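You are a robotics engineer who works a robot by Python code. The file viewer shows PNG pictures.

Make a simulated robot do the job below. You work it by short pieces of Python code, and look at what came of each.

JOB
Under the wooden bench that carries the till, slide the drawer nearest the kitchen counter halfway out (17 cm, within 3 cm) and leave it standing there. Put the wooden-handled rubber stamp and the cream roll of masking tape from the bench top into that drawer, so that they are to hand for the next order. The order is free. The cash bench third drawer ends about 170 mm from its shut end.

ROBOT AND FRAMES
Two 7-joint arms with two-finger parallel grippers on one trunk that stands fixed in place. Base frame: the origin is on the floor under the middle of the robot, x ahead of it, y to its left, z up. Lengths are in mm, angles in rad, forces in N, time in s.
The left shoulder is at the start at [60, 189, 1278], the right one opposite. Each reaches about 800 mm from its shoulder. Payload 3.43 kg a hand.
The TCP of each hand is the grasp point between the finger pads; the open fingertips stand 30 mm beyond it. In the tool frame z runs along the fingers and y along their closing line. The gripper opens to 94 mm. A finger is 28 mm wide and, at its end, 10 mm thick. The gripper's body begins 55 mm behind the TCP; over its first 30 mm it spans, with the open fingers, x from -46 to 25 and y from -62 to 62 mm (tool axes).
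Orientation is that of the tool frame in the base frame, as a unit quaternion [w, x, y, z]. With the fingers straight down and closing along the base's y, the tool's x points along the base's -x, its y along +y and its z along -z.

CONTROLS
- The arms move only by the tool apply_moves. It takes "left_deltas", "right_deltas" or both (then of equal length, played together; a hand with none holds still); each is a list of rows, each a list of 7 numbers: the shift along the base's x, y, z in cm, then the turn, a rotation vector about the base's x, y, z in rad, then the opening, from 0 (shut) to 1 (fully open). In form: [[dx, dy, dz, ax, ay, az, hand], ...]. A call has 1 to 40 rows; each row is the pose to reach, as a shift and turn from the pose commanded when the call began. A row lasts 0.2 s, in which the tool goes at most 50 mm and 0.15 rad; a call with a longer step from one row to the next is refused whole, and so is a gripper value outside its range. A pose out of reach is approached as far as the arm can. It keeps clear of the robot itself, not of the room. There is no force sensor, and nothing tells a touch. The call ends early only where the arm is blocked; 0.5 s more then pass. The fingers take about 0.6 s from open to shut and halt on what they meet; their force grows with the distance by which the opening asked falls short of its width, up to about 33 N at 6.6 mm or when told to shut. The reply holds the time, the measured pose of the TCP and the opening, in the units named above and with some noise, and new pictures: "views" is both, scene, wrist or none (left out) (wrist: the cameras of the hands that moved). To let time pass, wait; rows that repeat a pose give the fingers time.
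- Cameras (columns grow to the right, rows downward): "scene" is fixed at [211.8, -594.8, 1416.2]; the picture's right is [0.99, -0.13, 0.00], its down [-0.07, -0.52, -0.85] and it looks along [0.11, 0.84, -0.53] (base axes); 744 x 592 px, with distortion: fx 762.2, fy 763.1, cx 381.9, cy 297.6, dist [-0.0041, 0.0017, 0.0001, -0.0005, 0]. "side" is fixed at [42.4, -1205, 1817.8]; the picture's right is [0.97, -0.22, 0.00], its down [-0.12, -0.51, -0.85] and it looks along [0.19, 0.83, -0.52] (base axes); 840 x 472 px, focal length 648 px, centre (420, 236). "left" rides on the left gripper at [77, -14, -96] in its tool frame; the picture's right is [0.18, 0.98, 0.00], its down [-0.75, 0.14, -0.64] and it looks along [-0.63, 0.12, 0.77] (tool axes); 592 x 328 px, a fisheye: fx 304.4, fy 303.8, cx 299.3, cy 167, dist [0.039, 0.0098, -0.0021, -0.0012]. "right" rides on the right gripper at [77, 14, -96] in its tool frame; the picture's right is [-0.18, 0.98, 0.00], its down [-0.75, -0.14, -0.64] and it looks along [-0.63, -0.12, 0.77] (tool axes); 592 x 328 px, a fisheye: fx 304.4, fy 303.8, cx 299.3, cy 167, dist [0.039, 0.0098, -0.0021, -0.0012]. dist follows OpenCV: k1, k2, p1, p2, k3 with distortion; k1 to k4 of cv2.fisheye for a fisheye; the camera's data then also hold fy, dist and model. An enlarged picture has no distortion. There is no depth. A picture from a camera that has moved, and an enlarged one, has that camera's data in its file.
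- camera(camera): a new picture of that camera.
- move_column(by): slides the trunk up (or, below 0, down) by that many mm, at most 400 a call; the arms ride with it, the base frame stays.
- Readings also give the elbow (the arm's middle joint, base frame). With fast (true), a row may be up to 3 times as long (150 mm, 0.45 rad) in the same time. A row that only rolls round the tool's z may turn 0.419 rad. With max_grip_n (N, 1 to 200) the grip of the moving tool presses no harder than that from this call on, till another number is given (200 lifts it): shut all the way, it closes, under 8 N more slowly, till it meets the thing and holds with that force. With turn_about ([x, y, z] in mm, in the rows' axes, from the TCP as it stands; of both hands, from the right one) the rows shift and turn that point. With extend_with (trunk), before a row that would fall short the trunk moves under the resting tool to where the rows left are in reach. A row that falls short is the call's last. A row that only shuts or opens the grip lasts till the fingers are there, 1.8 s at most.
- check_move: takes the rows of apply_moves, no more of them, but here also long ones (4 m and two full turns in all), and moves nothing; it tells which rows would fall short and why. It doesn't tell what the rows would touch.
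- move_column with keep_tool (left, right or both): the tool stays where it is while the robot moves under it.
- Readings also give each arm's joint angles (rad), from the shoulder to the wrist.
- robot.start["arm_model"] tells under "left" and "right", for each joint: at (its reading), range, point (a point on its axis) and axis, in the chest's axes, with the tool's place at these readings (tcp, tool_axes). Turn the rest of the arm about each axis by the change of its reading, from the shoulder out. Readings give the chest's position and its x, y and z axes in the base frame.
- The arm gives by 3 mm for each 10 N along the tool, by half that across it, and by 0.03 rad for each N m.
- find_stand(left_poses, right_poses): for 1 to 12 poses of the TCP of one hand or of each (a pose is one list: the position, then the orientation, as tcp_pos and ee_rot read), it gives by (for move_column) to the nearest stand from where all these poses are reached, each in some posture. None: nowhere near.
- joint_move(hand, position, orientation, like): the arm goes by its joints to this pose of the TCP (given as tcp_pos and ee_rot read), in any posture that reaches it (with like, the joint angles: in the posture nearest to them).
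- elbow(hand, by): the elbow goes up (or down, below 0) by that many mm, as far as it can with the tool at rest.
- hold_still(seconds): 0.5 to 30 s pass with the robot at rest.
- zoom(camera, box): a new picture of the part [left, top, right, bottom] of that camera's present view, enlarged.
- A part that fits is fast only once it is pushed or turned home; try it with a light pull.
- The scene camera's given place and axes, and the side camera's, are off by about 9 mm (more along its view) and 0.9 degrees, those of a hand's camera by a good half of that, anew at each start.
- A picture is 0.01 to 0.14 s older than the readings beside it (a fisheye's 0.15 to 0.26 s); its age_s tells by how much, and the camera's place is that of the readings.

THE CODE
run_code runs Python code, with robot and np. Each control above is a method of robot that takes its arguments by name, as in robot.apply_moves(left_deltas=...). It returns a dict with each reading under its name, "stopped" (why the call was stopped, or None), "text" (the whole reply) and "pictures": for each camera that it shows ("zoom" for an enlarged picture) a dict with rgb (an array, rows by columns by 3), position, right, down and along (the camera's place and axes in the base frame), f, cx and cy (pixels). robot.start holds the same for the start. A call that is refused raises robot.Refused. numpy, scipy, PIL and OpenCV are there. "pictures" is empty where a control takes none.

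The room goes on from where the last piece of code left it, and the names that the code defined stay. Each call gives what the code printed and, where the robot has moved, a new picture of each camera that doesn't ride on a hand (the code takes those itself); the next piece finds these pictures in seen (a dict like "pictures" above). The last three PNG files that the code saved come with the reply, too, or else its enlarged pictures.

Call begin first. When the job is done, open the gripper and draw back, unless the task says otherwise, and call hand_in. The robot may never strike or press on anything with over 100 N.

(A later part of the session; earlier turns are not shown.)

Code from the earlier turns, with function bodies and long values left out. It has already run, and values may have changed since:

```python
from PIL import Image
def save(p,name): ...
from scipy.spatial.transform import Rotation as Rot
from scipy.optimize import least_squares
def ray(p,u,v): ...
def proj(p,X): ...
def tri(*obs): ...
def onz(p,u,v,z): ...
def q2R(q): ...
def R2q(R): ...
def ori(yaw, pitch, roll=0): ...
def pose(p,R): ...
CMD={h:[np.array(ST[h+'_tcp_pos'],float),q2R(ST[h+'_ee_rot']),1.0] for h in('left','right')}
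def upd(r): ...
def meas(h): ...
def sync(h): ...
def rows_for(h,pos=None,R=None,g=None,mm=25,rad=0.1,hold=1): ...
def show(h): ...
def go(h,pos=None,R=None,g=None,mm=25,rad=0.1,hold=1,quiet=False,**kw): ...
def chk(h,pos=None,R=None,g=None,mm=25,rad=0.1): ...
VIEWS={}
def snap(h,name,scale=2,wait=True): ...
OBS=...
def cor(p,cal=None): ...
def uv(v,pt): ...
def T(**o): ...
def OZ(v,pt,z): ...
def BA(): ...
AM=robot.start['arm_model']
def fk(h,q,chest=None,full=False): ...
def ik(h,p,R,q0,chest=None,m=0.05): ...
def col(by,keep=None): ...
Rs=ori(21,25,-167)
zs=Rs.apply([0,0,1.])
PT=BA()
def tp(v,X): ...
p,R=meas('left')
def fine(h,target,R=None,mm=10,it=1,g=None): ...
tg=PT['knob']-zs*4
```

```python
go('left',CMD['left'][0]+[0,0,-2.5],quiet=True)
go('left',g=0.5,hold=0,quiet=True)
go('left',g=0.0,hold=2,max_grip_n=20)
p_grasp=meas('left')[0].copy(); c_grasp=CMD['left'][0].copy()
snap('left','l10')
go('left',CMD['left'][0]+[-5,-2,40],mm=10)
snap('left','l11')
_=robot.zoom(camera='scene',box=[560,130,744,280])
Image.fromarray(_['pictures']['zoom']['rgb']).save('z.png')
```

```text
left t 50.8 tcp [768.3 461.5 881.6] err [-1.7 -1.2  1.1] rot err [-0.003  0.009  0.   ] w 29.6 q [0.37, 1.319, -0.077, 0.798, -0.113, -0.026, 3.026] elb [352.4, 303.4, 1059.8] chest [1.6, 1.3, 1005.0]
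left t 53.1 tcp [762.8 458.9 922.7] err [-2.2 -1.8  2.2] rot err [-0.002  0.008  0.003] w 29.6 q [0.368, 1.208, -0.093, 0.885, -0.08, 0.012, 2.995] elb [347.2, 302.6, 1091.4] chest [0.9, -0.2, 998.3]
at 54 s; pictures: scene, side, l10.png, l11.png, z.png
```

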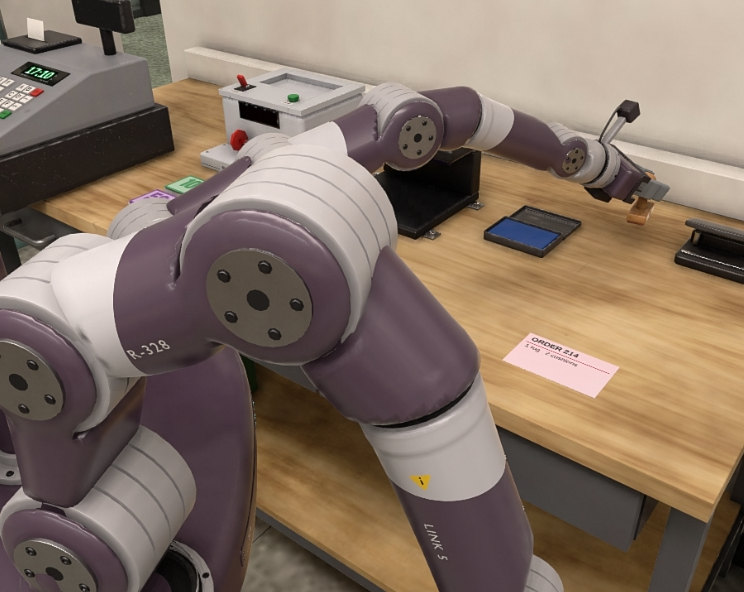

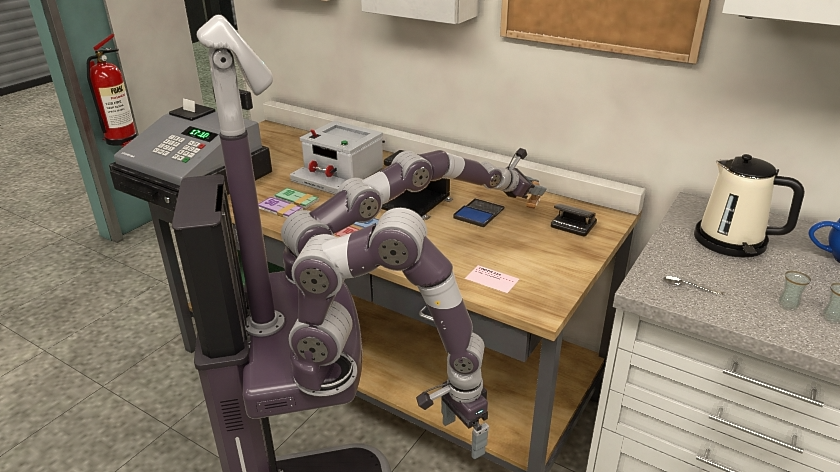

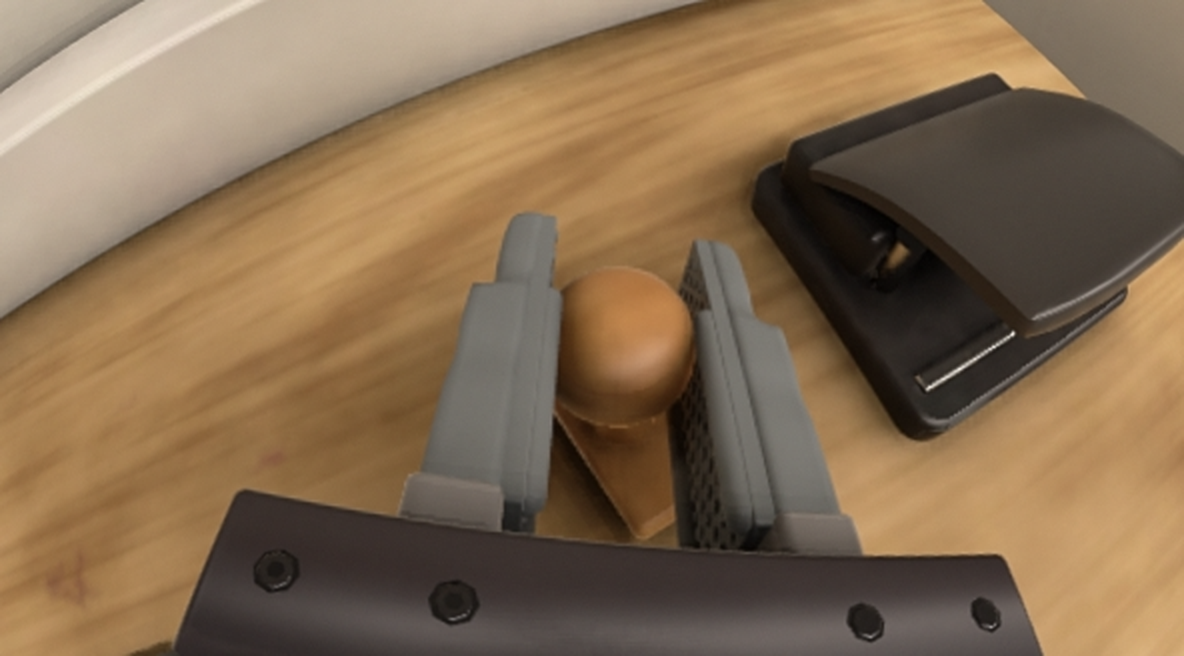

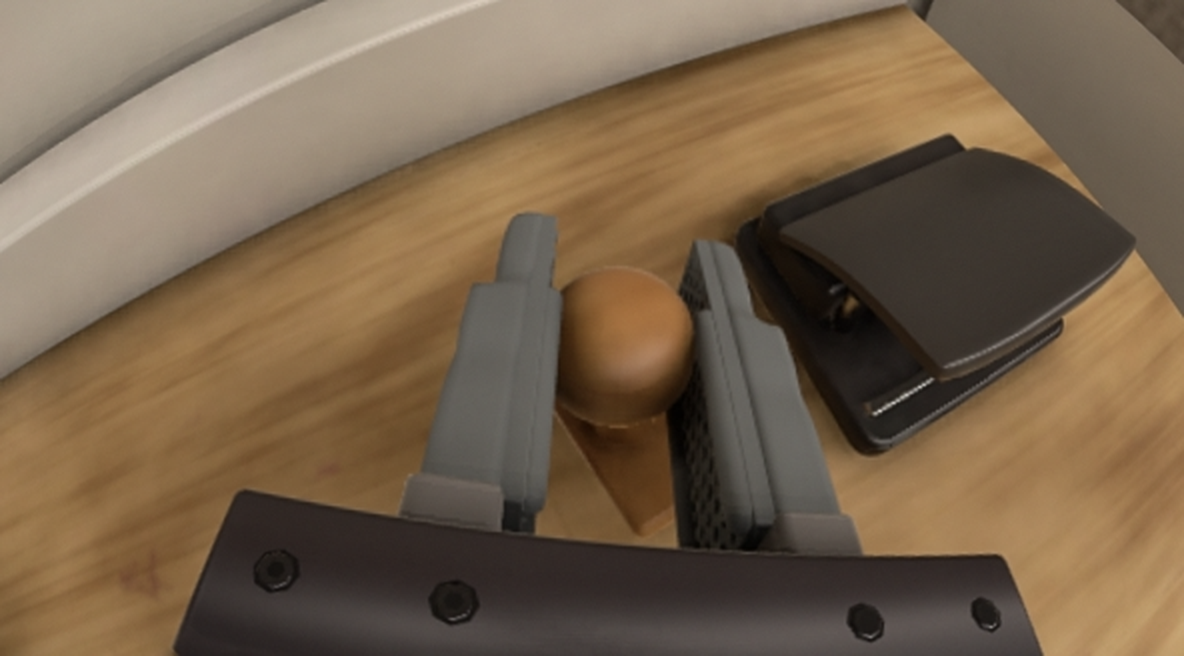

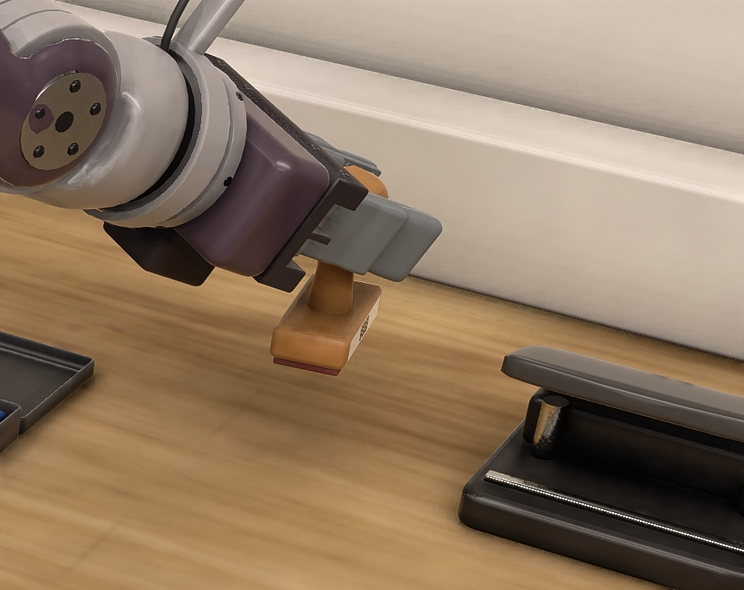

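```python
Rs2=Rot.from_rotvec([0,0,np.radians(-4)])*Rs
chk('left',[520,330,935],Rs2)
go('left',[520,330,935],Rs2,mm=18)
fine('left',[518,328,p_grasp[2]+8],Rs2,mm=10)
snap('left','l12')
_=robot.zoom(camera='scene',box=[440,200,620,340])
Image.fromarray(_['pictures']['zoom']['rgb']).save('z.png')
```

```text
every row is in reach
left t 57.5 tcp [517.  326.4 936.8] err [-3.  -3.6  1.8] rot err [ 0.002  0.002 -0.004] w 29.6 q [0.297, 0.288, 0.335, 2.175, -0.003, -0.791, 2.913] elb [215.5, 239.2, 1268.5] chest [2.1, 0.1, 1005.0]
left t 59.1 tcp [517.4 328.7 890.9] err [-3.6 -2.9  3.1] rot err [ 0.001  0.002 -0.002] w 29.6 q [0.302, 0.407, 0.407, 2.117, -0.009, -0.925, 2.915] elb [250.3, 250.1, 1234.7] chest [2.2, 0.2, 1005.0]
off target [-0.6  0.7  1.3]
at 60 s; pictures: scene, side, l12.png, z.png
```

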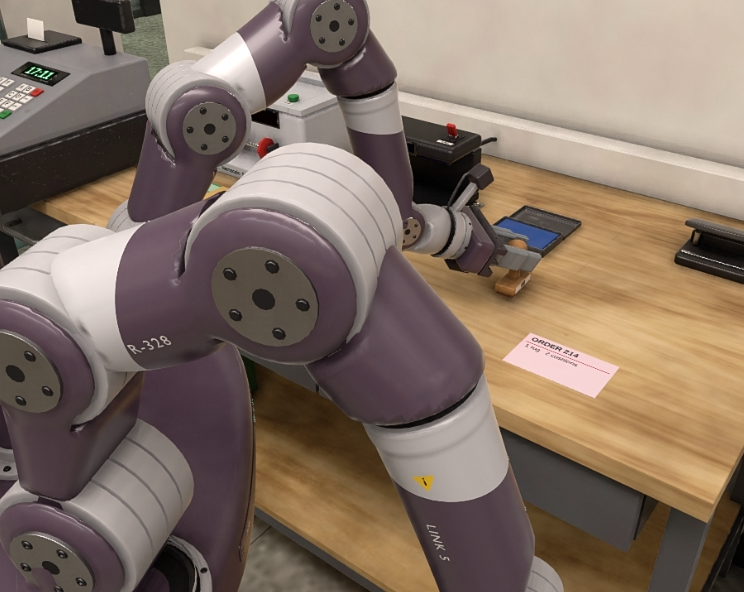

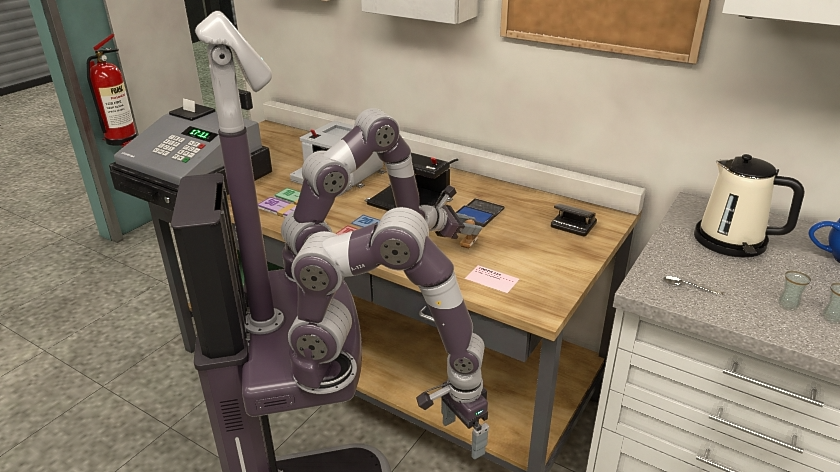

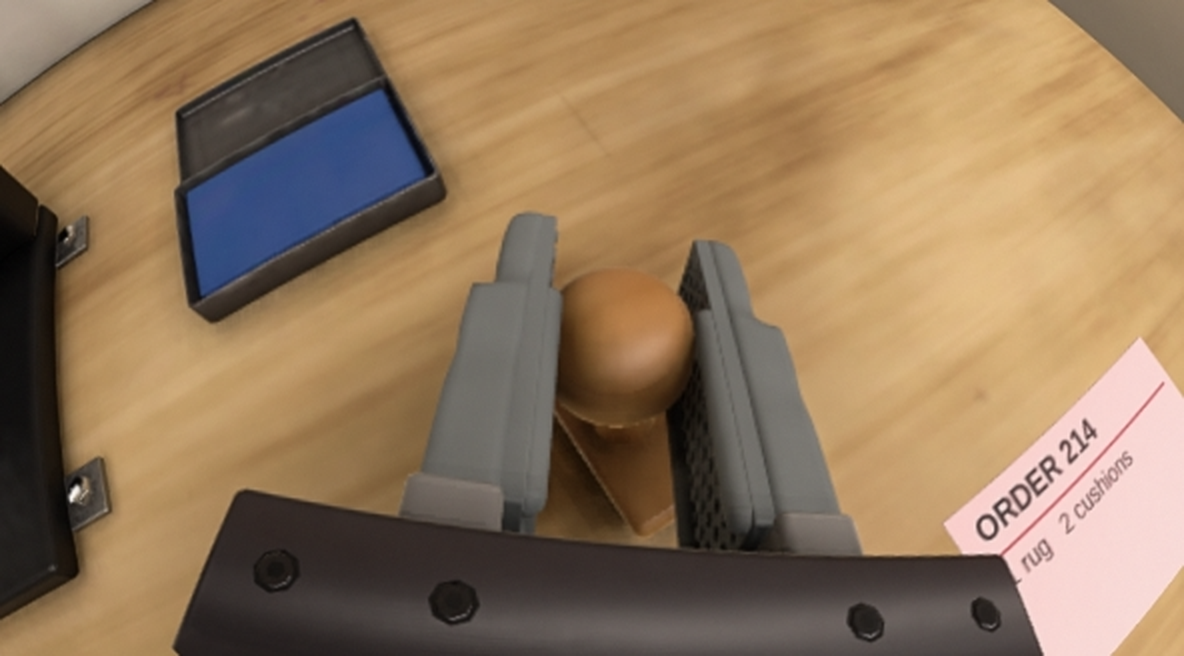

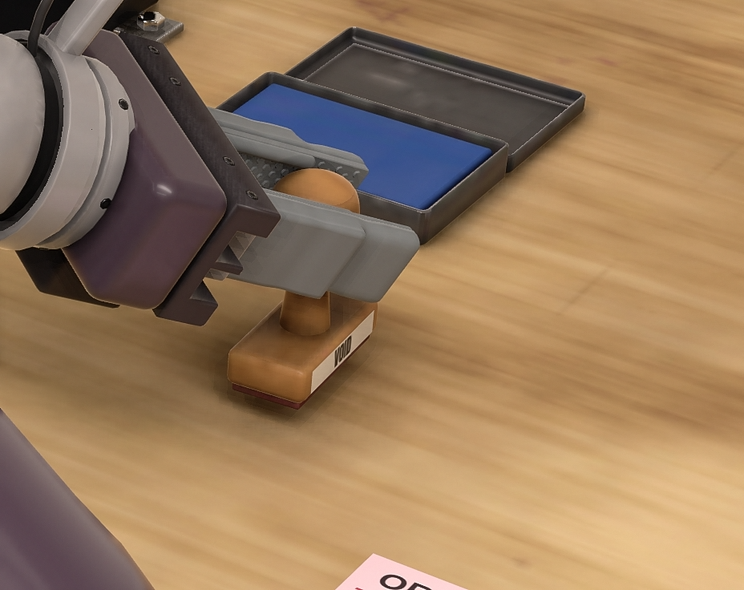

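```python
dz=p_grasp[2]-0.7-meas('left')[0][2]
go('left',CMD['left'][0]+[0,0,dz],mm=3,hold=2)
snap('left','l13')
_=robot.zoom(camera='scene',box=[440,200,620,340])
Image.fromarray(_['pictures']['zoom']['rgb']).save('z.png'); show('left')
```

```text
left t 61.0 tcp [518.6 330.4 880.9] err [-2.4 -1.2  3.6] rot err [ 0.004 -0.002 -0.003] w 29.6 q [0.302, 0.433, 0.422, 2.103, -0.007, -0.953, 2.911] elb [260.7, 252.3, 1227.0] chest [1.6, -0.0, 1005.1]
left t 61.5 tcp [518.6 330.4 880.9] err [-2.4 -1.2  3.6] rot err [ 0.004 -0.002 -0.003] w 29.6 q [0.302, 0.433, 0.422, 2.103, -0.007, -0.955, 2.909] elb [260.7, 252.3, 1227.0] chest [1.6, -0.0, 1005.0]
at 62 s; pictures: scene, side, l13.png, z.png
```

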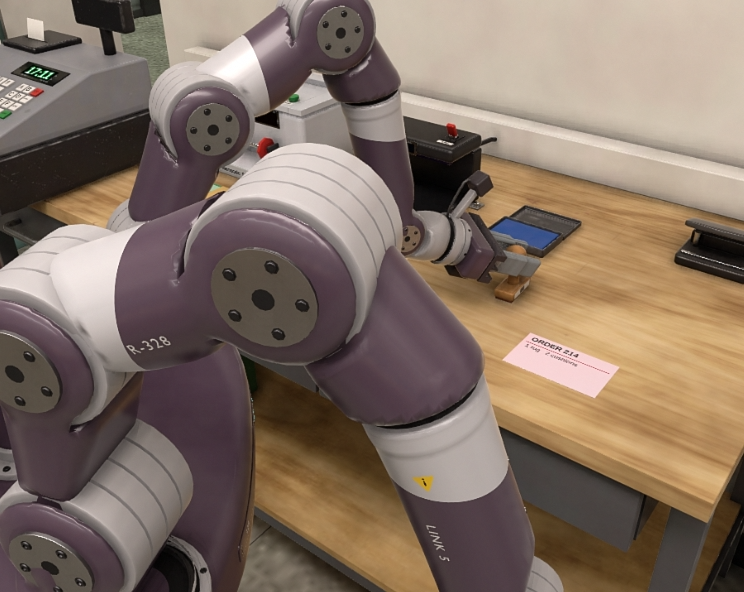

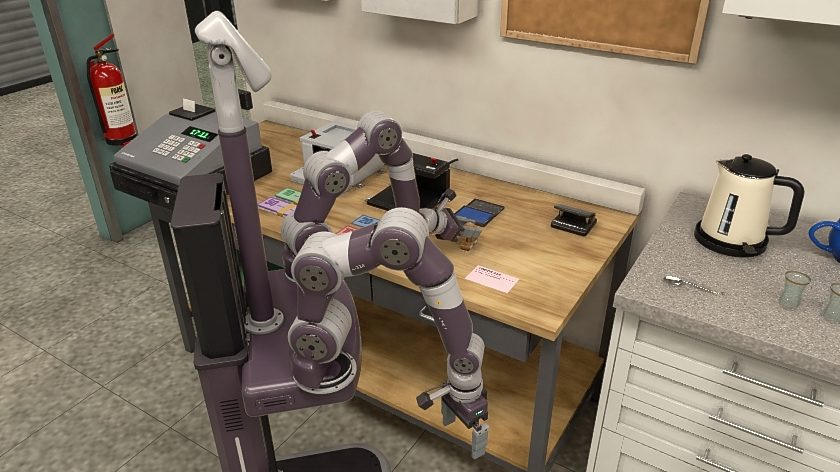

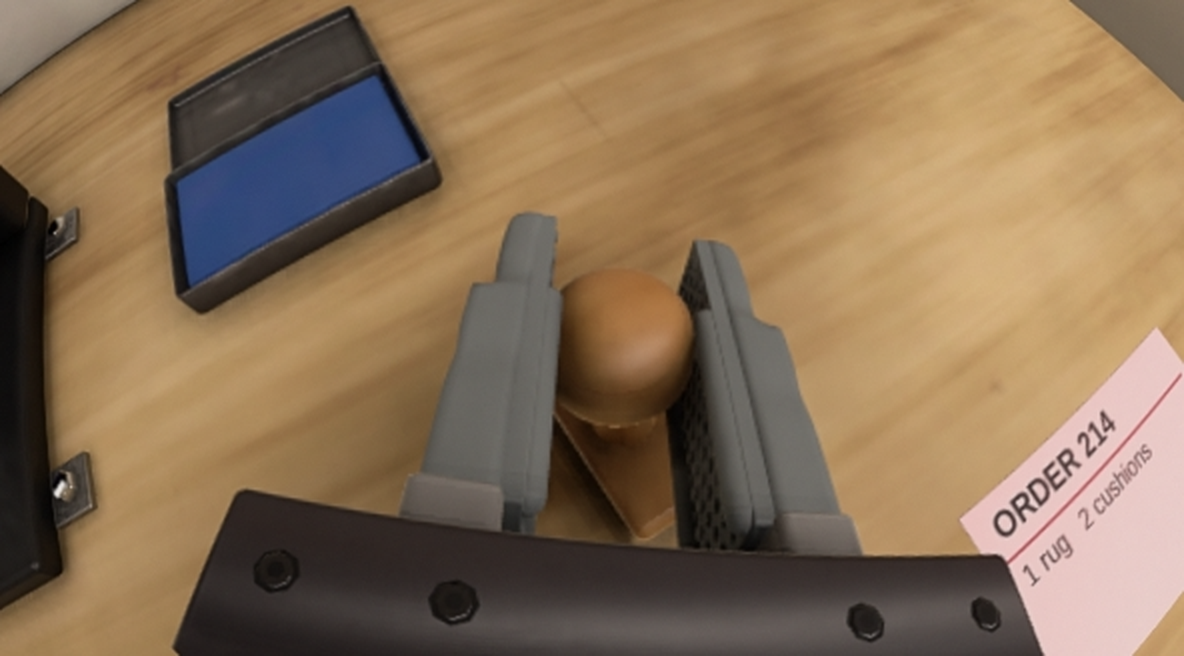

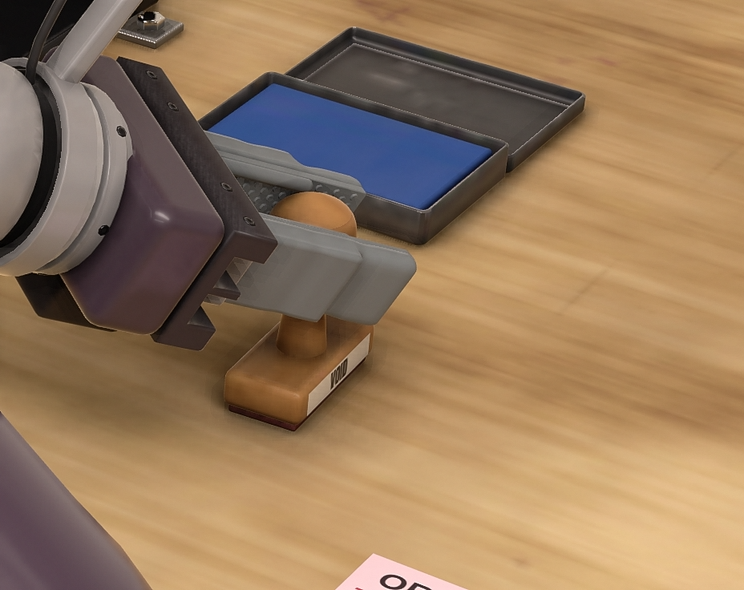

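```python
def opento(h,g0,g1,n=4):
    rows=[[0,0,0,0,0,0,float(g)] for g in np.linspace(g0,g1,n)]+[[0,0,0,0,0,0,float(g1)]]
    r=robot.apply_moves(**{h+'_deltas':rows}); upd(r); CMD[h][2]=g1; show(h)
opento('left',0.36,0.8)
knob2=meas('left')[0]+Rs2.apply([0,0,4]); print(knob2)
snap('left','l14')
go('left',CMD['left'][0]+[-10,-3,90],mm=15)
snap('left','l15')
col(170)
```

```text
left t 63.5 tcp [517.4 330.6 880.7] err [-3.6 -1.   3.4] rot err [-0.002  0.003 -0.004] w 75.6 q [0.305, 0.431, 0.421, 2.103, -0.012, -0.946, 2.916] elb [258.1, 252.4, 1227.8] chest [2.0, 0.1, 1005.0]
[520.86682579 331.65991501 879.00952695]
left t 66.3 tcp [509.4 328.5 970.7] err [-1.6 -0.1  3.4] rot err [-0.001  0.005 -0.003] w 75.6 q [0.309, 0.183, 0.298, 2.203, -0.023, -0.674, 2.925] elb [185.6, 226.5, 1285.5] chest [1.9, 0.1, 1005.0]
left t 69.4 tcp [ 508.9  327.4 1139. ] err [-2.1 -1.2  1.7] rot err [-0.001  0.005 -0.003] w 75.6 q [0.309, 0.194, 0.284, 2.213, -0.023, -0.681, 2.925] elb [188.8, 231.1, 1457.7] chest [0.5, -0.1, 1174.5]
right t 69.4 tcp [ 327.  -301.9  952.9] err [-3.  -1.9  2.9] rot err [ 0.001 -0.006  0.001] w 93.8 q [0.4, 0.11, 0.815, 1.876, 0.012, 0.335, -0.763] elb [213.5, -252.5, 1398.6] chest [0.5, -0.1, 1174.5]
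at 69 s; pictures: scene, side, l14.png, l15.png
```

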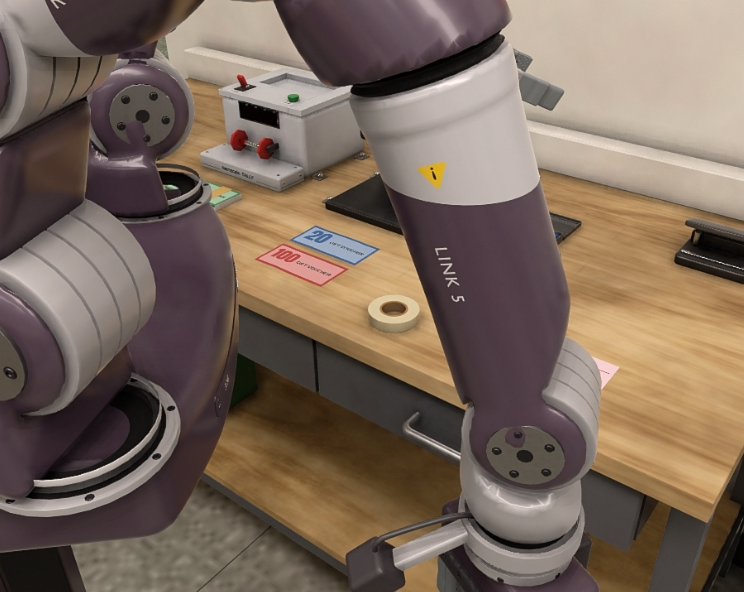

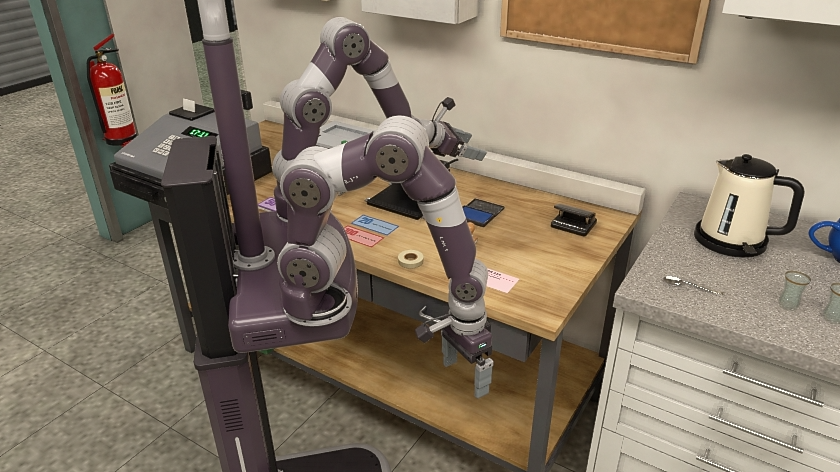

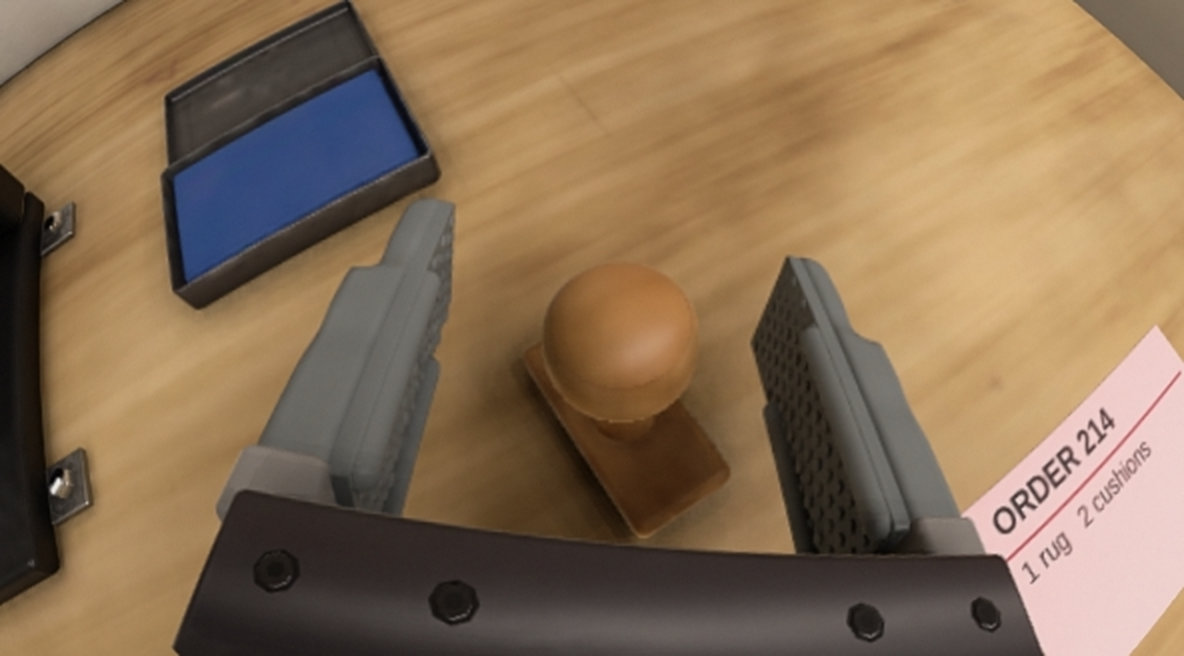

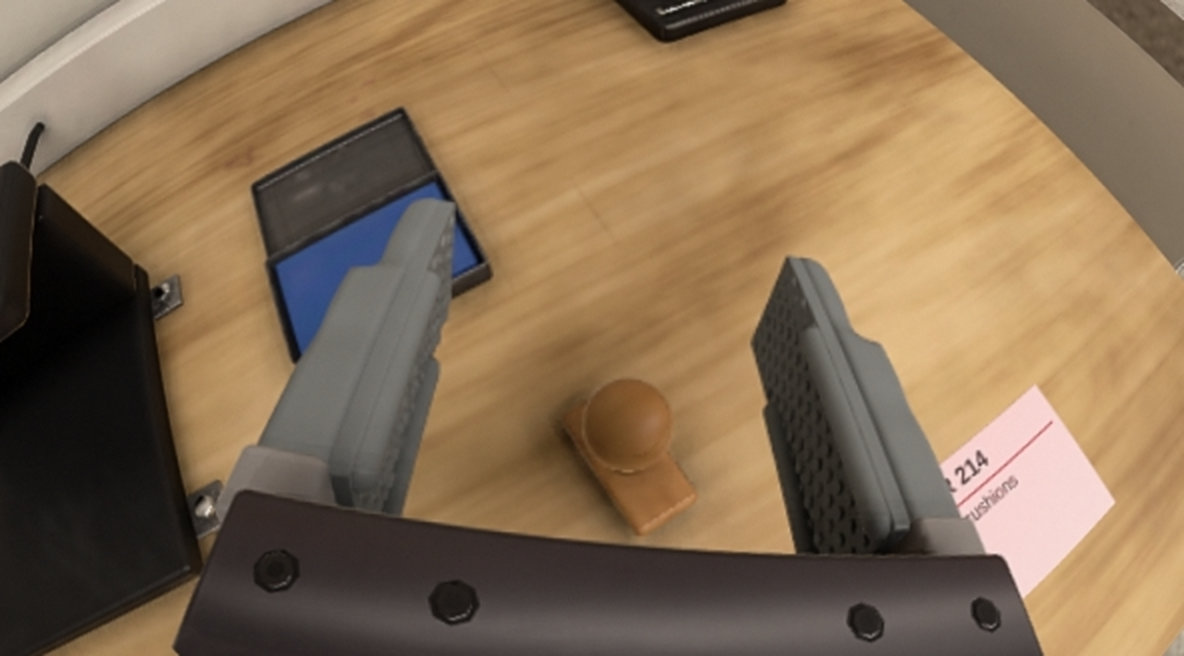

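```python
print('knob2',T(l14=(620,340),l15=(627,422)))
go('left',[430,320,1080],ori(184,90),g=0.85)
go('left',[400,340,1080],ori(45,90))
N=np.array([1,1,0])/2**.5; E=np.array([-1,1,0])/2**.5
def B(n,s,z): return N*n+E*s+[0,0,z]
def toB(p): p=np.array(p,float); return np.array([p@N,p@E,p[2]]).round(1)
for k in('rootR','bendR','bendL','drBR','drBL','cornT','cornB','tapeC'): print(k,toB(PT[k]))
Rh=ori(45,50,-90); zh=Rh.apply([0,0,1.])
for cz in(1178,1250,1320):
    for n in(344,174,130):
        q,e=ik('right',B(n,-190,736)-zh*10,Rh,[-0.7,0.6,0.7,1.6,0,-0.6,1.57],chest=[1,0,cz])
        pts=fk('right',q,[1,0,cz],True)[2]
        print(cz,n,q,e,'elbow',pts[3].round(0),'wrist',pts[5].round(0))
print(robot.find_stand(right_poses=[pose(B(n,-190,736)-zh*10,Rh) for n in(344,260,174,140)])['text'])
```

```text
knob2 (array([521.8, 330.5, 881.2]), [0.1, 0.1])
left t 72.5 tcp [ 426.1  319.4 1081.8] err [-3.9 -0.6  1.8] rot err [ 0. -0.  0.] w 79.4 q [0.342, 0.428, 0.051, 1.855, -0.002, 0.806, 2.868] elb [222.1, 247.7, 1450.6] chest [0.7, -0.5, 1180.5]
left t 78.2 tcp [ 398.6  340.7 1083.3] err [-1.4  0.7  3.3] rot err [-0.001  0.002  0.003] w 79.4 q [0.424, 0.349, 0.108, 1.906, -0.002, 0.778, 0.367] elb [201.1, 252.9, 1457.4] chest [0.6, -0.6, 1180.5]
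rootR [ 377.1 -245.9  737.6]
bendR [ 348.1 -242.7  735.4]
bendL [ 345.6 -130.4  738.1]
drBR [ 383.  -424.7  676.8]
drBL [383.   60.1 677. ]
cornT [ 369.1 -498.7  818.9]
cornB [ 367.7 -498.4  792.2]
tapeC [444.  -35.1 835.3]
1178 344 [-0.68  0.79  1.61  0.45  2.81  0.4   1.79] 19.9 elbow [ 210.  -68. 1150.] wrist [297.   2. 901.]
1178 174 [-0.48  0.66  1.61  1.16  2.81  0.91  1.52] 34.7 elbow [ 233. -100. 1175.] wrist [ 195. -119.  906.]
1178 130 [-0.43  0.63  1.61  1.26  2.81  0.91  1.46] 50.8 elbow [ 238. -108. 1181.] wrist [ 181. -134.  916.]
1250 344 [-0.68  1.21  1.51  0.08  2.81  0.36  1.8 ] 17.1 elbow [ 201.  -76. 1148.] wrist [297.   2. 905.]
1250 174 [-0.48  1.07  1.61  0.72  2.81  0.91  1.53] 28.6 elbow [ 218. -108. 1169.] wrist [ 187. -124.  899.]
1250 130 [-0.43  1.07  1.61  0.79  2.81  0.91  1.47] 42.8 elbow [ 222. -116. 1169.] wrist [ 173. -138.  902.]
1320 344 [-0.68  1.65  1.1   0.08  2.81  0.38  1.79] 18.4 elbow [ 205.  -73. 1148.] wrist [295.   0. 901.]
1320 174 [-0.5   1.52  1.61  0.13  2.81  0.81  1.58] 20.7 elbow [ 170. -130. 1169.] wrist [ 172. -128.  897.]
1320 130 [-0.43  1.54  1.61  0.23  2.81  0.91  1.5 ] 17.2 elbow [ 171. -139. 1167.] wrist [ 144. -151.  896.]
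by: None
at 78 s; pictures: scene, side
```

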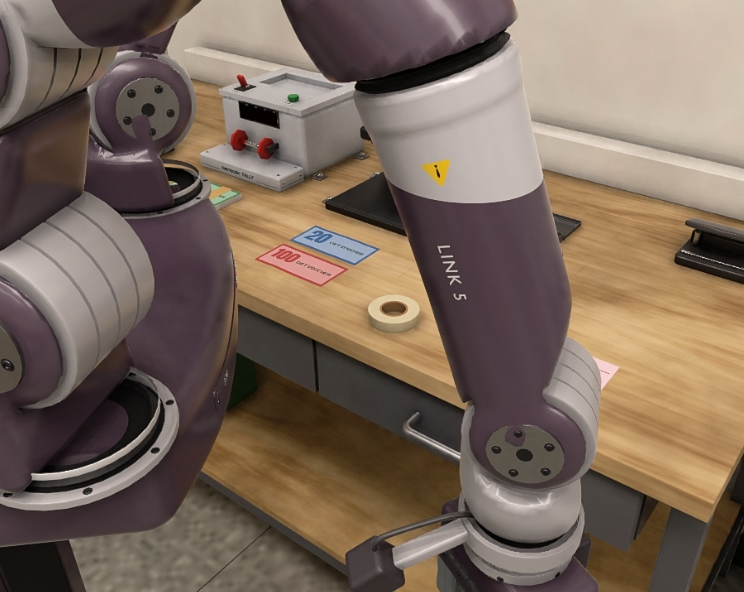

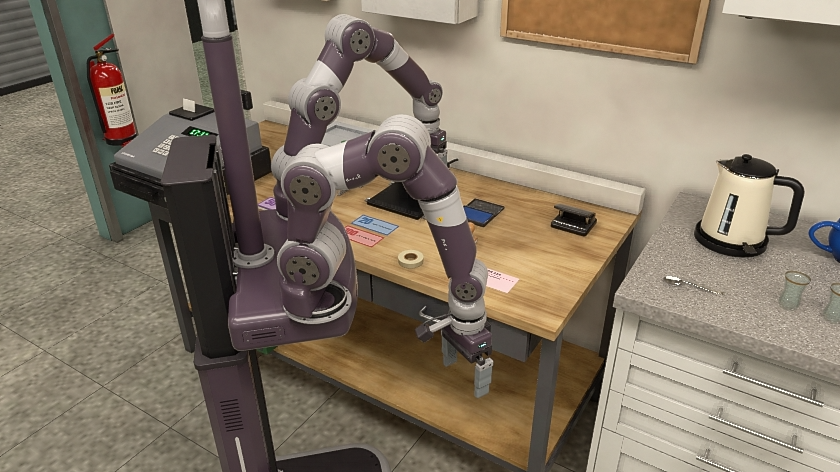

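```python
for pit,yaw in ((50,45),(60,45),(40,45),(50,65),(50,85),(30,85),(15,90)):
    out=[]
    for n in(344,260,210,174,140):
        # closing line stays in the n-z plane
        Rh=ori(45,pit,-90)*Rot.from_rotvec([0,0,0]); 
        yv=Rh.apply([0,1,0]); Rh=Rot.from_rotvec(yv*np.sign(yv[2])*np.radians(yaw-45))*Rh
        zh=Rh.apply([0,0,1.])
        out.append((n,robot.find_stand(right_poses=[pose(B(n,-195,736)-zh*10,Rh)]).get('by')))
    print(pit,yaw,zh.round(2),out)
```

```text
50 45 [ 0.45  0.45 -0.77] [(344, 0.0), (260, 0.0), (210, 0.0), (174, 0.0), (140, None)]
60 45 [ 0.35  0.35 -0.87] [(344, 0.0), (260, 0.0), (210, 0.0), (174, 0.0), (140, 100.0)]
40 45 [ 0.54  0.54 -0.64] [(344, 0.0), (260, 0.0), (210, 0.0), (174, 0.0), (140, 0.0)]
50 65 [ 0.19  0.67 -0.72] [(344, 0.0), (260, 0.0), (210, 0.0), (174, 0.0), (140, 0.0)]
50 85 [-0.11  0.8  -0.59] [(344, -100.0), (260, 0.0), (210, 0.0), (174, 0.0), (140, 0.0)]
30 85 [ 0.01  0.92 -0.38] [(344, -100.0), (260, 0.0), (210, 0.0), (174, 0.0), (140, 0.0)]
15 90 [-0.02  0.98 -0.18] [(344, -100.0), (260, -100.0), (210, 0.0), (174, 0.0), (140, 0.0)]
at 78 s; pictures: scene, side
```

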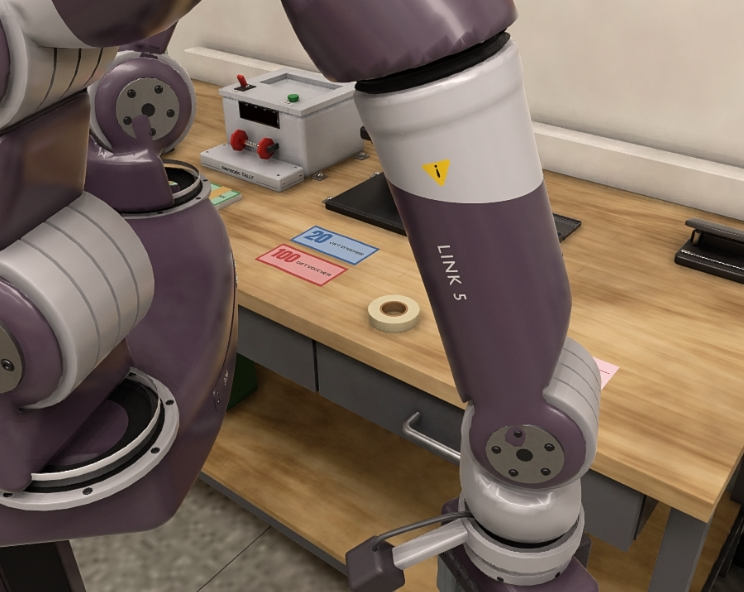

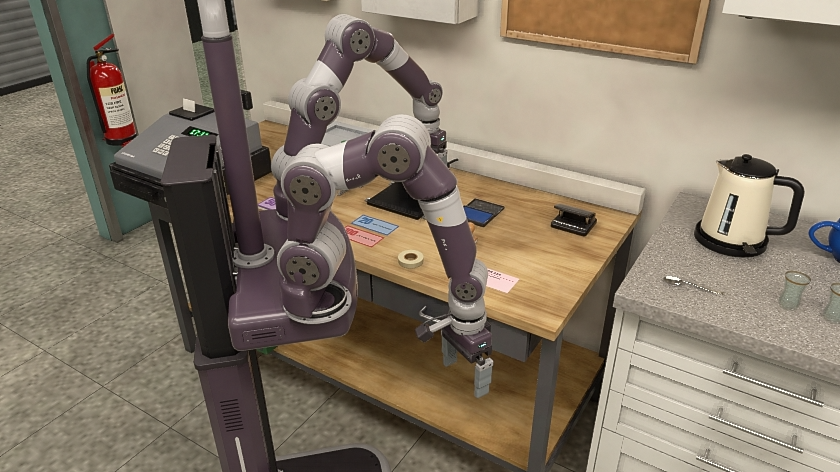

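```python
def Rhand(pit,lean):
    Rh=ori(45,pit,-90); yv=Rh.apply([0,1,0]); return Rot.from_rotvec(yv*np.sign(yv[2])*np.radians(lean))*Rh
def ik2(h,p,R,q0,chest,m=0.02):
    rg=np.array(AM[h]['range']).copy(); rg[4]=[-2.2,2.2]; q0=np.clip(q0,rg[:,0]+m+1e-3,rg[:,1]-m-1e-3)
    def f(d):
        q=d+q0; a,b=fk(h,q,chest); return np.r_[a-p,(b*R.inv()).as_rotvec()*300,d*1]
    s=least_squares(f,np.zeros(7),bounds=(rg[:,0]+m-q0,rg[:,1]-m-q0),x_scale=0.1); return (s.x+q0).round(2),np.linalg.norm(s.fun[:6]).round(1)
for lean in(0,20):
  Rh=Rhand(48,lean); zh=Rh.apply([0,0,1.])
  for cz in(1178,1230):
    for n in(344,260,174,140):
        q,e=ik2('right',B(n,-195,736)-zh*10,Rh,np.array([-0.5,0.7,1.1,1.5,0,-0.9,1.57]),[1,0,cz])
        pts=fk('right',q,[1,0,cz],True)[2]
        print(lean,cz,n,q,e,'elbow',pts[3].round(0),'wrist',pts[5].round(0))
```

```text
0 1178 344 [-0.64  0.95  1.64  0.06  2.18  0.21  2.4 ] 52.5 elbow [ 206.  -81. 1118.] wrist [333.  14. 896.]
0 1178 260 [-0.39  0.71  1.64  0.62  2.18  0.54  2.09] 88.3 elbow [ 237. -117. 1163.] wrist [311. -86. 902.]
0 1178 174 [0.09 0.76 1.64 1.03 2.18 0.94 1.46] 86.8 elbow [ 249. -207. 1153.] wrist [ 206. -203.  884.]
0 1178 140 [0.25 0.77 1.64 1.14 2.18 0.94 1.27] 75.5 elbow [ 244. -238. 1151.] wrist [ 171. -219.  889.]
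0 1230 344 [-0.6   1.09  1.57  0.05  2.18  0.27  2.36] 54.1 elbow [ 211.  -87. 1147.] wrist [330.  -5. 916.]
0 1230 260 [-0.44  1.17  1.64  0.07  2.18  0.48  2.17] 81.5 elbow [ 209. -120. 1131.] wrist [303. -76. 879.]
0 1230 174 [0.08 1.08 1.64 0.68 2.18 0.94 1.48] 83.1 elbow [ 232. -204. 1146.] wrist [ 197. -201.  876.]
0 1230 140 [0.24 1.08 1.64 0.79 2.18 0.94 1.3 ] 70.8 elbow [ 228. -231. 1146.] wrist [ 165. -216.  881.]
20 1178 344 [-0.49  0.94  1.32  0.69  2.18  0.67  2.16] 0.0 elbow [ 261.  -83. 1145.] wrist [337. -42. 886.]
20 1178 260 [-0.37  0.75  1.64  0.7   2.18  0.77  2.  ] 3.3 elbow [ 237. -121. 1155.] wrist [ 283. -103.  887.]
20 1178 174 [-0.16  0.74  1.64  1.    2.18  0.92  1.67] 3.1 elbow [ 248. -160. 1157.] wrist [ 219. -164.  886.]
20 1178 140 [-0.02  0.76  1.64  1.08  2.14  0.94  1.54] 0.9 elbow [ 250. -186. 1153.] wrist [ 193. -187.  886.]
20 1230 344 [-0.49  1.21  1.2   0.54  2.18  0.67  2.16] 0.0 elbow [ 261.  -83. 1145.] wrist [337. -42. 887.]
20 1230 260 [-0.38  1.05  1.61  0.41  2.18  0.75  2.02] 0.0 elbow [ 227. -123. 1153.] wrist [ 277. -103.  886.]
20 1230 174 [-0.17  1.01  1.64  0.69  2.18  0.9   1.71] 0.0 elbow [ 235. -160. 1159.] wrist [ 217. -163.  887.]
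20 1230 140 [-0.03  1.05  1.59  0.82  2.13  0.93  1.56] 0.0 elbow [ 243. -185. 1154.] wrist [ 191. -186.  886.]
at 78 s; pictures: none, as the robot has not moved
```

```python
for lean in(0,15):
  Rh=Rhand(48,lean); zh=Rh.apply([0,0,1.])
  for cz in(1178,1230):
    for n in(344,260,174,140):
        q,e=ik2('right',B(n,-195,736)-zh*10,Rh,np.array([-0.5,0.7,1.1,1.5,0,-0.9,-1.57]),[1,0,cz])
        pts=fk('right',q,[1,0,cz],True)[2]
        print(lean,cz,n,q,e,'elbow',pts[3].round(0),'wrist',pts[5].round(0))
```

```text
0 1178 344 [-0.72  1.02  0.95  1.2  -0.06 -0.77 -1.57] 0.0 elbow [ 261.  -14. 1168.] wrist [281.   5. 897.]
0 1178 260 [-0.7   0.94  1.14  1.34 -0.07 -1.01 -1.6 ] 0.0 elbow [ 250.  -29. 1165.] wrist [219. -55. 895.]
0 1178 174 [-0.63  0.92  1.33  1.41 -0.11 -1.25 -1.65] 0.0 elbow [ 243.  -56. 1148.] wrist [ 160. -117.  896.]
0 1178 140 [-0.58  0.94  1.4   1.42 -0.14 -1.34 -1.69] 0.0 elbow [ 242.  -71. 1137.] wrist [ 134. -141.  896.]
0 1230 344 [-0.72  1.25  0.87  1.05 -0.06 -0.77 -1.57] 0.0 elbow [ 261.  -14. 1168.] wrist [281.   5. 897.]
0 1230 260 [-0.7   1.18  1.07  1.17 -0.07 -1.   -1.6 ] 0.0 elbow [ 249.  -30. 1165.] wrist [218. -56. 895.]
0 1230 174 [-0.63  1.18  1.25  1.23 -0.11 -1.23 -1.65] 0.0 elbow [ 240.  -58. 1148.] wrist [ 157. -119.  896.]
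0 1230 140 [-0.58  1.2   1.31  1.23 -0.14 -1.32 -1.69] 0.0 elbow [ 238.  -73. 1140.] wrist [ 135. -141.  896.]
15 1178 344 [-0.54  1.1   0.84  1.22 -0.62 -0.78 -1.3 ] 0.0 elbow [ 297.  -48. 1161.] wrist [323. -32. 890.]
15 1178 260 [-0.45  1.    1.05  1.34 -0.59 -0.97 -1.49] 0.0 elbow [ 292.  -78. 1161.] wrist [263. -92. 890.]
15 1178 174 [-0.26  0.97  1.22  1.42 -0.66 -1.11 -1.7 ] 0.0 elbow [ 291. -129. 1148.] wrist [ 203. -152.  891.]
15 1178 140 [-0.11  0.98  1.28  1.43 -0.73 -1.13 -1.82] 0.0 elbow [ 290. -165. 1139.] wrist [ 180. -177.  890.]
15 1230 344 [-0.54  1.32  0.76  1.07 -0.62 -0.78 -1.3 ] 0.0 elbow [ 295.  -49. 1163.] wrist [324. -32. 892.]
15 1230 260 [-0.45  1.23  0.98  1.17 -0.59 -0.96 -1.48] 0.0 elbow [ 290.  -79. 1161.] wrist [263. -92. 890.]
15 1230 174 [-0.26  1.22  1.15  1.24 -0.66 -1.1  -1.69] 0.0 elbow [ 286. -130. 1147.] wrist [ 198. -153.  890.]
15 1230 140 [-0.11  1.23  1.2   1.25 -0.74 -1.11 -1.81] 0.0 elbow [ 285. -165. 1141.] wrist [ 177. -177.  891.]
at 78 s; pictures: none, as the robot has not moved
```

```python
col(50)
Rh=Rhand(48,15); zh=Rh.apply([0,0,1.])
bar=B(344.5,-188,736.5)
chk('right',bar-zh*150,Rh)
go('right',B(200,-300,930),ori(120,85),g=0.45)
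go('right',bar-zh*130,Rh); snap('right','r3')
go('right',bar-zh*75,Rh,mm=15); snap('right','r4')
for v in('r3','r4'): print(v,[(k,(proj(cor(VIEWS[v]),PT[k])*2+.5).round(0)) for k in('bendL','bendR','rootR')])
```

```text
left t 79.3 tcp [ 400.2  341.2 1131.8] err [0.2 1.2 1.8] rot err [-0.001  0.002  0.005] w 79.4 q [0.424, 0.356, 0.087, 1.913, -0.002, 0.785, 0.368] elb [200.9, 250.3, 1505.3] chest [2.3, -0.4, 1227.8]
right t 79.3 tcp [ 329. -300. 1002.] err [-1.  0.  2.] rot err [ 0.001 -0.006  0.001] w 93.8 q [0.4, 0.117, 0.819, 1.871, 0.012, 0.33, -0.763] elb [213.7, -255.7, 1452.5] chest [2.3, -0.4, 1227.8]
right hand would fall short: row 10, 11, 12, 13, 14, 15, 16, 17, 18, 19, 20, 21, 22, 23 (row 10: joint 2, 7 at its end (1 is at the shoulder); short by 16.0 mm and 0.105 rad; another posture of the arm reaches the last pose; with extend_with the robot looks for a place from which the rows are in reach)
right t 83.6 tcp [351.9 -72.  932.2] err [-1.7 -1.3  2.2] rot err [-0.001 -0.004  0.006] w 41.8 q [-0.328, 0.276, 1.037, 1.543, 0.279, 0.312, -2.039] elb [254.6, -124.7, 1389.0] chest [2.7, 1.9, 1226.4]
right t 85.1 tcp [349.5 -32.  893.4] err [  8.6 -59.5  63.6] rot err [-0.357  0.291 -0.189] w 41.8 q [-0.344, 0.037, 1.662, 1.108, 1.133, 0.272, -2.983] elb [211.0, -135.3, 1332.5] chest [2.7, 1.9, 1226.8]
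right t 86.9 tcp [363.7   2.4 852.2] err [  7.7 -60.3  61.9] rot err [-0.359  0.293 -0.188] w 41.8 q [-0.436, 0.305, 1.62, 0.88, 1.168, 0.244, -2.929] elb [229.1, -111.7, 1288.0] chest [2.9, 2.2, 1226.8]
r3 [('bendL', array([543., 284.])), ('bendR', array([453., 123.])), ('rootR', array([403., 132.]))]
r4 [('bendL', array([571., 320.])), ('bendR', array([469., 133.])), ('rootR', array([407., 143.]))]
at 87 s; pictures: scene, side, r3.png, r4.png
```

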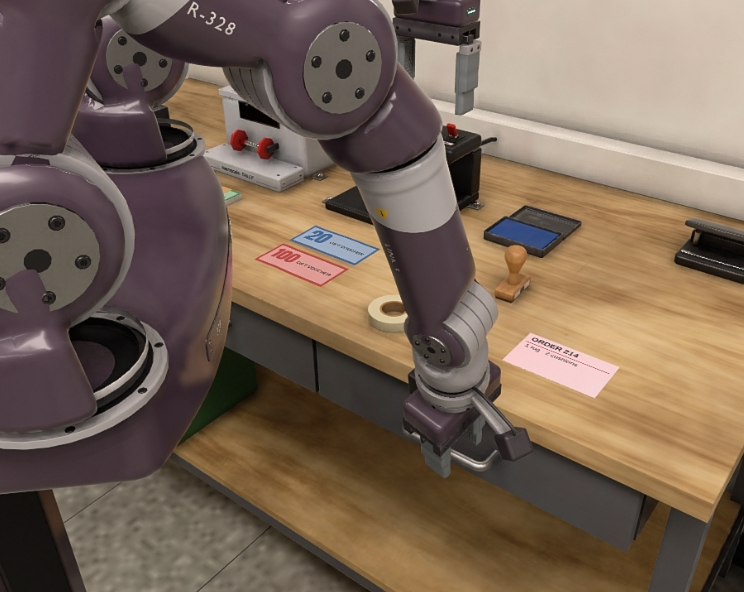

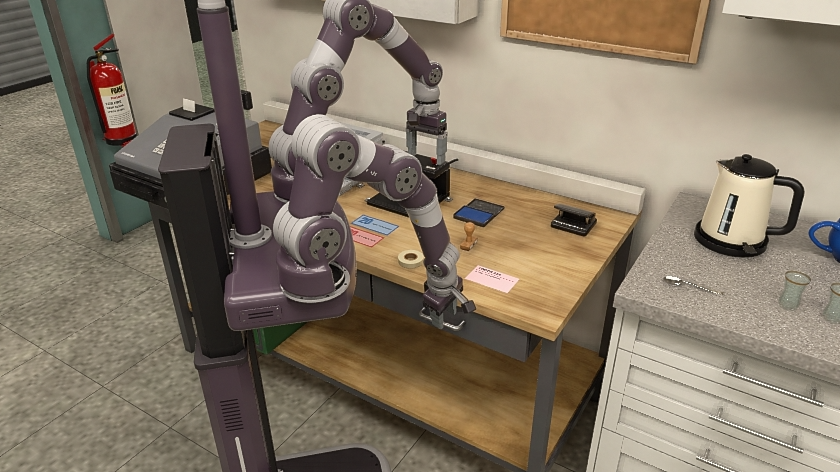

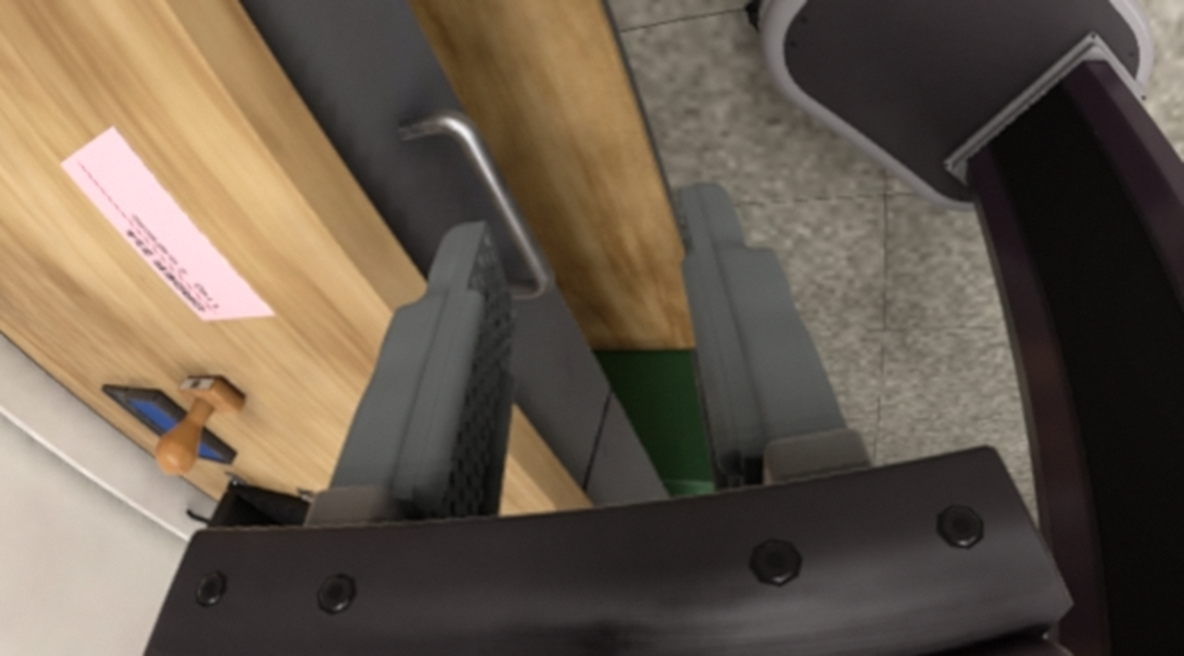

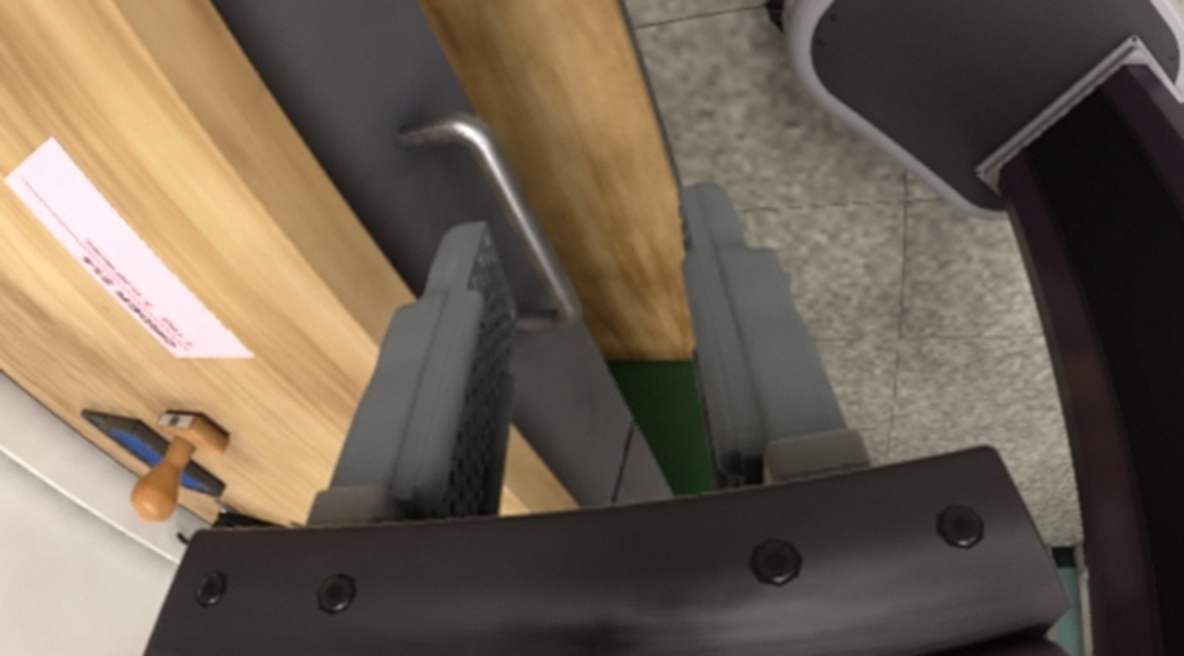

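```python
_go=go
def go(h,pos=None,R=None,g=None,check=True,**kw):
    if check and (pos is not None or R is not None):
        rows=rows_for(h,pos,R,g,kw.get('mm',25),kw.get('rad',0.1),0)[0]
        t=robot.check_move(**{h+'_deltas':rows})['text']
        if 'every row is in reach' not in t: raise RuntimeError(t)
    r=_go(h,pos,R,g,**kw)
    p,Rm=meas(h)
    if np.linalg.norm(p-CMD[h][0])>12 or (Rm*CMD[h][1].inv()).magnitude()>0.06:
        print(r['text']); sync(h); raise RuntimeError('fell short')
    return r
sync('right')
az=22
def rad_pt(r,z,az=az): return np.array([60+r*np.cos(np.radians(az)),-189+r*np.sin(np.radians(az)),z])
go('right',rad_pt(320,930),ori(az+90,90))
go('right',rad_pt(400,900),ori(az,52,-90))
```

```text
right t 89.1 tcp [355.4 -68.  932.7] err [-1.3  1.1  2.7] rot err [ 0.009 -0.004 -0.004] w 41.8 q [-0.382, 0.799, 0.138, 2.129, 0.127, 0.07, -1.696] elb [302.6, -91.6, 1407.7] chest [2.9, 0.9, 1228.8]
right t 91.4 tcp [432.4 -36.8 901. ] err [1.5 2.4 1. ] rot err [0.006 0.006 0.001] w 41.8 q [-0.38, 0.188, 1.604, 1.11, -0.017, -0.424, -1.553] elb [225.1, -124.0, 1316.7] chest [1.1, 0.7, 1230.7]
at 91 s; pictures: scene, side
```

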